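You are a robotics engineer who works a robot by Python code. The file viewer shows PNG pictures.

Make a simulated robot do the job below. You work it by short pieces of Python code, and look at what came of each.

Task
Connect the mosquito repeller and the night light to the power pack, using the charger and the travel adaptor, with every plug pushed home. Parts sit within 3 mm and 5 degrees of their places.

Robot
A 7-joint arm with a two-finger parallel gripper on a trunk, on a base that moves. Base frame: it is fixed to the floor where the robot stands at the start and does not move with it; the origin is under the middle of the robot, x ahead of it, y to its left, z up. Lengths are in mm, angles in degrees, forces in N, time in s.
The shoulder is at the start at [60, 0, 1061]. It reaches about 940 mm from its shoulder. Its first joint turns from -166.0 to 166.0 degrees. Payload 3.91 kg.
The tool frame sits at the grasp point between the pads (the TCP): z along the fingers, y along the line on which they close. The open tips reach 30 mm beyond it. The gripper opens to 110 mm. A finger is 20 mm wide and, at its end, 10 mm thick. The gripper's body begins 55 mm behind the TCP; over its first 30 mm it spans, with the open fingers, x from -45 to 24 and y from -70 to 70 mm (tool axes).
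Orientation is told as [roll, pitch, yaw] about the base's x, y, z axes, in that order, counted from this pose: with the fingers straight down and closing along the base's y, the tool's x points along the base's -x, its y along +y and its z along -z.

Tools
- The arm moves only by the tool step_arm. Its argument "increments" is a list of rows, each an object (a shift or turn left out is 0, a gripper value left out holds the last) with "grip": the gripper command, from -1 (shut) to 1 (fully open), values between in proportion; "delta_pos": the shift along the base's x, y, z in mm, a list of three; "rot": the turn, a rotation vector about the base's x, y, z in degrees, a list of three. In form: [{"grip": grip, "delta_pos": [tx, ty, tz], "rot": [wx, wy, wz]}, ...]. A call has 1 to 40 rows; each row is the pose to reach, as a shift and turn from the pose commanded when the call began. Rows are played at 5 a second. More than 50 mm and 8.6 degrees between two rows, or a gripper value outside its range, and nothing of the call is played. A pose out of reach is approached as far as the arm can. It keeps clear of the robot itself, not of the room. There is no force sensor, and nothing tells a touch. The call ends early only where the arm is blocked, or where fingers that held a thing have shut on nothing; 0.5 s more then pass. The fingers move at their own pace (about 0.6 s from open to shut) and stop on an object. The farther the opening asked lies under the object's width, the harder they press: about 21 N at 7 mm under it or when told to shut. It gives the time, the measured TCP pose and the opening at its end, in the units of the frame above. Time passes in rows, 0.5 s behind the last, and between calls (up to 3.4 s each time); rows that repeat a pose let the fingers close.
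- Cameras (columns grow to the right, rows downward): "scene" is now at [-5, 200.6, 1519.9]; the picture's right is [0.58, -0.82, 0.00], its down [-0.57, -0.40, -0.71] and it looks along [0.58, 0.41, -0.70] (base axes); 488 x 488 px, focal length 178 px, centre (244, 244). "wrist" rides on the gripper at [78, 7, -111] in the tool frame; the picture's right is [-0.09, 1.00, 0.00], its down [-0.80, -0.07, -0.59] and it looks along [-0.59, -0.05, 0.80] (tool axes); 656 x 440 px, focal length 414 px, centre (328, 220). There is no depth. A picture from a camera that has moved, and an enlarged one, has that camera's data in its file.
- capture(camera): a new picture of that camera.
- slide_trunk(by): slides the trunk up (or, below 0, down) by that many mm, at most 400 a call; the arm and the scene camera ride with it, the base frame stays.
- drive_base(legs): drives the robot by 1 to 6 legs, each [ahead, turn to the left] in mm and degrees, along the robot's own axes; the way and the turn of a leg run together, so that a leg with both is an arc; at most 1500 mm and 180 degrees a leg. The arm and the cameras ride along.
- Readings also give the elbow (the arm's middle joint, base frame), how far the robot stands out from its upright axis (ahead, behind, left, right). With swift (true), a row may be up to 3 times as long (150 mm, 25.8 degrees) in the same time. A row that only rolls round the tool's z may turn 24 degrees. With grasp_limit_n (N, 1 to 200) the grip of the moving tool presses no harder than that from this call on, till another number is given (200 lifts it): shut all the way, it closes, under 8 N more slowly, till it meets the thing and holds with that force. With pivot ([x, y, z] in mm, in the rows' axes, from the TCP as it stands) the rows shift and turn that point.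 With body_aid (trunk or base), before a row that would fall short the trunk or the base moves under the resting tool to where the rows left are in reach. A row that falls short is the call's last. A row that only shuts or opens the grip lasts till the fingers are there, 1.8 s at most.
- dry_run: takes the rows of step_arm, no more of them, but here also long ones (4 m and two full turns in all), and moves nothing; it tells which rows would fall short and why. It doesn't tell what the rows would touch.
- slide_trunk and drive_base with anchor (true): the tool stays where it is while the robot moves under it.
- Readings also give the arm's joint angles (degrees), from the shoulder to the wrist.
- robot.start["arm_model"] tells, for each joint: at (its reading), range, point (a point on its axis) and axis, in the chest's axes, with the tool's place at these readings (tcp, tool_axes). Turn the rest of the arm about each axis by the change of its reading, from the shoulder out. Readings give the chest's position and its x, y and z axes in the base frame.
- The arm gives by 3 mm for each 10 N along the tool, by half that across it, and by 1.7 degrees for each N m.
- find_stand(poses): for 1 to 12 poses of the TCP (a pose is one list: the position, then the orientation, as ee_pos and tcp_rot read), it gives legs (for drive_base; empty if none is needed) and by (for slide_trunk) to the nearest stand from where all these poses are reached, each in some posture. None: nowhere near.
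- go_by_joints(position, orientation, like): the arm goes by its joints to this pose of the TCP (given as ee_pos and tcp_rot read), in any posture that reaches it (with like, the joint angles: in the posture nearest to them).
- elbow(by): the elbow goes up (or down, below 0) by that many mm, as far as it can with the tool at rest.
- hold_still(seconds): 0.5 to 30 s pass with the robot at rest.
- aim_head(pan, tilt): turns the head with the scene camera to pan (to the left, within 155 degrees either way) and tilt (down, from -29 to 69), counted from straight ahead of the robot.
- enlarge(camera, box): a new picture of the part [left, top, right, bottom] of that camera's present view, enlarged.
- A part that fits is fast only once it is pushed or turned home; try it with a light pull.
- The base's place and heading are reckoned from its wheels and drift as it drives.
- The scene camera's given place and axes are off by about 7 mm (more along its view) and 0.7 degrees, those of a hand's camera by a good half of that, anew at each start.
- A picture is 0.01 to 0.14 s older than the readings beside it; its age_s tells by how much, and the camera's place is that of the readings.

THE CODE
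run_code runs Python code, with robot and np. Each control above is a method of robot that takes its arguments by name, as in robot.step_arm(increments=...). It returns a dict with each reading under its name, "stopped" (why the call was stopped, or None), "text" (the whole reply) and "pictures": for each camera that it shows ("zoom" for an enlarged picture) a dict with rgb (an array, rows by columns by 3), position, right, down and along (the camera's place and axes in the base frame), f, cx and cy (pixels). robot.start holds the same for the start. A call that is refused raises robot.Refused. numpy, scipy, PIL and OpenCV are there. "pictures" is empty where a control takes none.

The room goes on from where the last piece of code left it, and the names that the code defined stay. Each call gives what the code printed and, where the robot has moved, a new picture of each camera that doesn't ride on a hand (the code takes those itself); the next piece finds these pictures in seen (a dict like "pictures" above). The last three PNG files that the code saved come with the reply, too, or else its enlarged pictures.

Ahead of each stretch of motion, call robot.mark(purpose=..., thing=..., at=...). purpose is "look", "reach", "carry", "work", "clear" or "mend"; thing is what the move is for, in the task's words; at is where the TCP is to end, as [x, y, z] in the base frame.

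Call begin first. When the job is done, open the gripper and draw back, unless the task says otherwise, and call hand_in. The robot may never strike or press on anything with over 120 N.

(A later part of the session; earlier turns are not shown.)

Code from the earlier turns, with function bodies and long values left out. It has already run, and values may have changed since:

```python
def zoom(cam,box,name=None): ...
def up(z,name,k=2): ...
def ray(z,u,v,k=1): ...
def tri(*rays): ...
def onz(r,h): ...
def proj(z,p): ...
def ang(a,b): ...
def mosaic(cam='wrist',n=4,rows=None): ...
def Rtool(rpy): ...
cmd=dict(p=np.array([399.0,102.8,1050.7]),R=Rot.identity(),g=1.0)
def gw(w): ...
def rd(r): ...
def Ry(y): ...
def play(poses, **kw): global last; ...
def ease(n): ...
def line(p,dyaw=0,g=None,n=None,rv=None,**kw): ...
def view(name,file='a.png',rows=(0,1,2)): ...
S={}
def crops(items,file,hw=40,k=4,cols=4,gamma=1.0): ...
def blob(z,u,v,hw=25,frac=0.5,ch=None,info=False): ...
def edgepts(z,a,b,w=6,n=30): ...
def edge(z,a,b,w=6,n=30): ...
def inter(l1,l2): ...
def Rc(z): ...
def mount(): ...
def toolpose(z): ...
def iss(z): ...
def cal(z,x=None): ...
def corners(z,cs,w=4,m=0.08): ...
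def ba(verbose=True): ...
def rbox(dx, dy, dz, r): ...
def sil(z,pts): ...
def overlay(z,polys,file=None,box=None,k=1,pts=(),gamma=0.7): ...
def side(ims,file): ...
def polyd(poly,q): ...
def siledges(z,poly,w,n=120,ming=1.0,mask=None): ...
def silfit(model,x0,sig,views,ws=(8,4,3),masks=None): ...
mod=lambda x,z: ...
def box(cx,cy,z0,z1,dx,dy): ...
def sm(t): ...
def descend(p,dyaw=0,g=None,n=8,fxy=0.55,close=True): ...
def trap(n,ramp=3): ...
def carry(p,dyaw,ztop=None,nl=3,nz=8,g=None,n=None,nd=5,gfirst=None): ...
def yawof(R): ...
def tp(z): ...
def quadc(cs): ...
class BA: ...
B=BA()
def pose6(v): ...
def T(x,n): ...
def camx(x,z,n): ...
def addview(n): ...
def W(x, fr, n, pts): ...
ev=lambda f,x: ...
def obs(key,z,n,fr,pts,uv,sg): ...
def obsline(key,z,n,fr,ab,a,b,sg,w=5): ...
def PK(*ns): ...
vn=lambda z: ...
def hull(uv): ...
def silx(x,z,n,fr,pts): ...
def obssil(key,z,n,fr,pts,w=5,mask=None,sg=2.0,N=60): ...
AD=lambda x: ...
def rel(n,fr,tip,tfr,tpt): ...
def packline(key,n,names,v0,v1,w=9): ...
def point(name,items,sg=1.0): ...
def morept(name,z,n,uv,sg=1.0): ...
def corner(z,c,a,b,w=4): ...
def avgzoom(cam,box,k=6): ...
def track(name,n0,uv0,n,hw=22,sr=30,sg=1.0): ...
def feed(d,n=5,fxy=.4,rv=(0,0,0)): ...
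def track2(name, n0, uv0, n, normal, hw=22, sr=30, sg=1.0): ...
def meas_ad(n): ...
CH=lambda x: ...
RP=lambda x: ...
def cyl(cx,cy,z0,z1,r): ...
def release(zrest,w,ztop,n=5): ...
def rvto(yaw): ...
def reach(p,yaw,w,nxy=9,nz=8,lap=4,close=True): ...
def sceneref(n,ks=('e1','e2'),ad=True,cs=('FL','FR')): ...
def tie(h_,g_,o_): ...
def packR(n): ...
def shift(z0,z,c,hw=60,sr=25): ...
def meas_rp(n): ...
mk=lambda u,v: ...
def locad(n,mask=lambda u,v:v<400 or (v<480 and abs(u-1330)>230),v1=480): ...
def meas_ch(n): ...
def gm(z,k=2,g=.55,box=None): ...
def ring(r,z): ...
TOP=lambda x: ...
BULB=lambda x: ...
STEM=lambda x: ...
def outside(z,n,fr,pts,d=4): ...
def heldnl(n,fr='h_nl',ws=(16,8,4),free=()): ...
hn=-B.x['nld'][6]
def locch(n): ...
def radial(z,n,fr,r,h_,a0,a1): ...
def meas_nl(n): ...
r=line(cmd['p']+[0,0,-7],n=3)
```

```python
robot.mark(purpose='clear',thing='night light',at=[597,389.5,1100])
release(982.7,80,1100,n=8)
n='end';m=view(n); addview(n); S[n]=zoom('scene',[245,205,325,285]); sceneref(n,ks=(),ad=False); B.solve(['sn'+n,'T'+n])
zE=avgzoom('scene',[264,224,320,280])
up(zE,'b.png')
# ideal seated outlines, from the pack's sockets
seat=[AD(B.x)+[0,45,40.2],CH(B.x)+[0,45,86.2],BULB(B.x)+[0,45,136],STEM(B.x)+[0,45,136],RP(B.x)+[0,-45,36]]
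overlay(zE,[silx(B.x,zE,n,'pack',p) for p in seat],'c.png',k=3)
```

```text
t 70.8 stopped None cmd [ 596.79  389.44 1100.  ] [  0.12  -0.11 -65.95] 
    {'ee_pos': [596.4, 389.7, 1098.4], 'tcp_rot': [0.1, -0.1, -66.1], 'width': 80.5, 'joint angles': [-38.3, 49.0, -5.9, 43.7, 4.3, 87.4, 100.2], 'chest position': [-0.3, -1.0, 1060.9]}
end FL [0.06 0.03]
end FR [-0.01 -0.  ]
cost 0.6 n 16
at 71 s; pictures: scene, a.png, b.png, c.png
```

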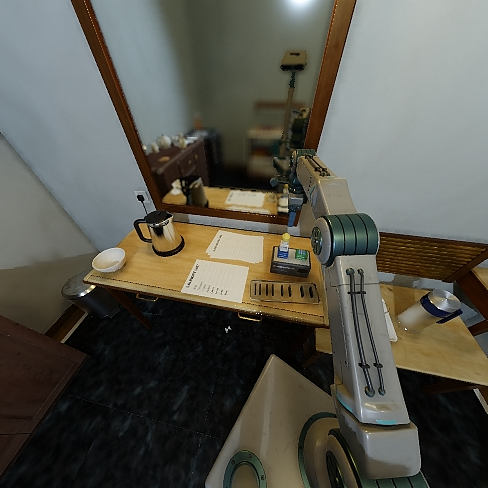

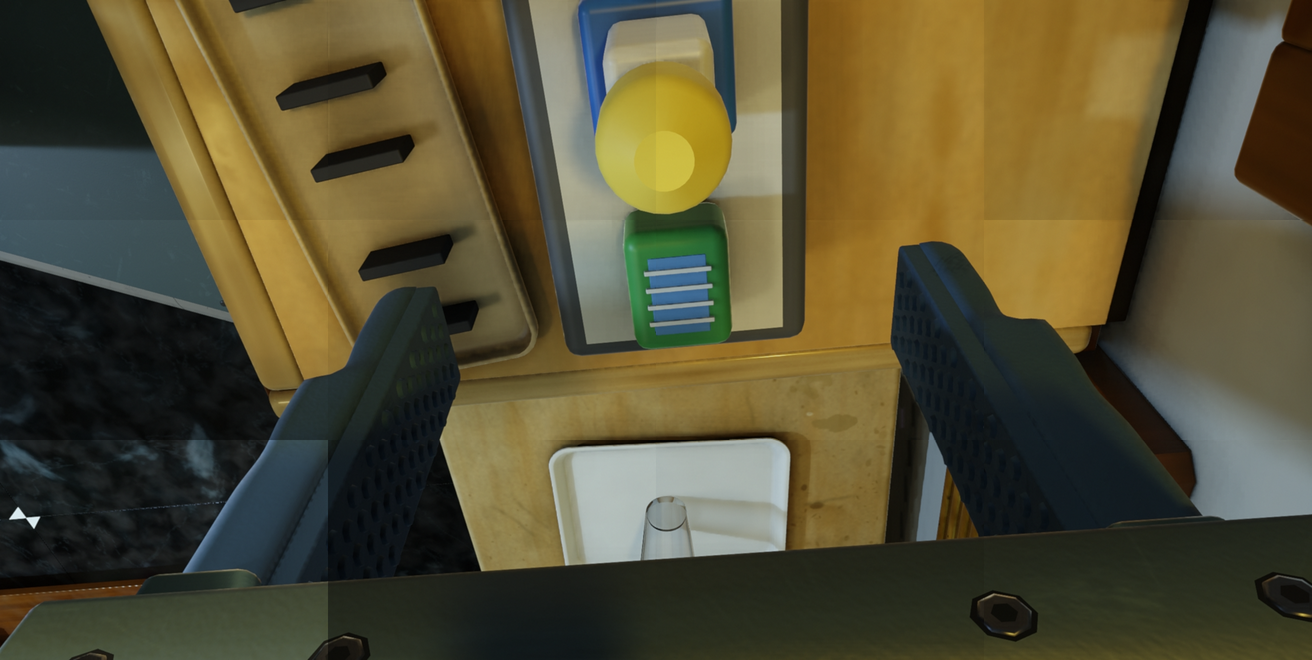

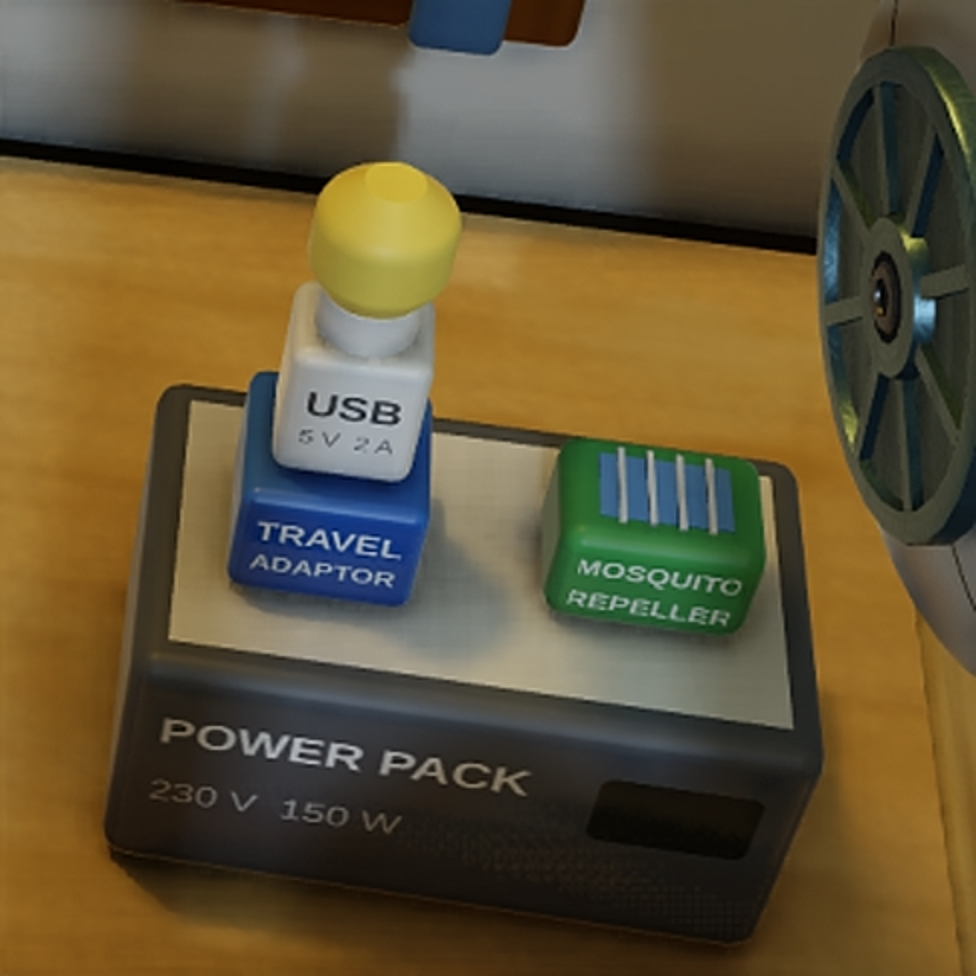

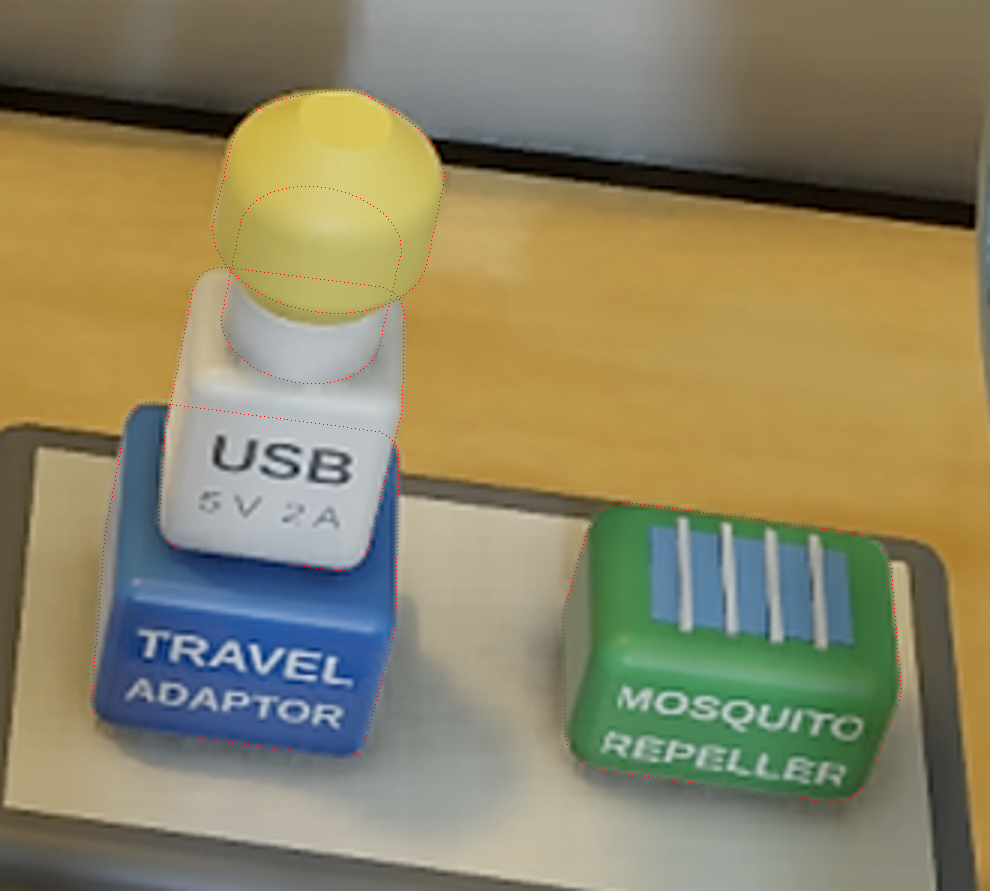

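Request:
hand_in()

```text
Handed in.
```

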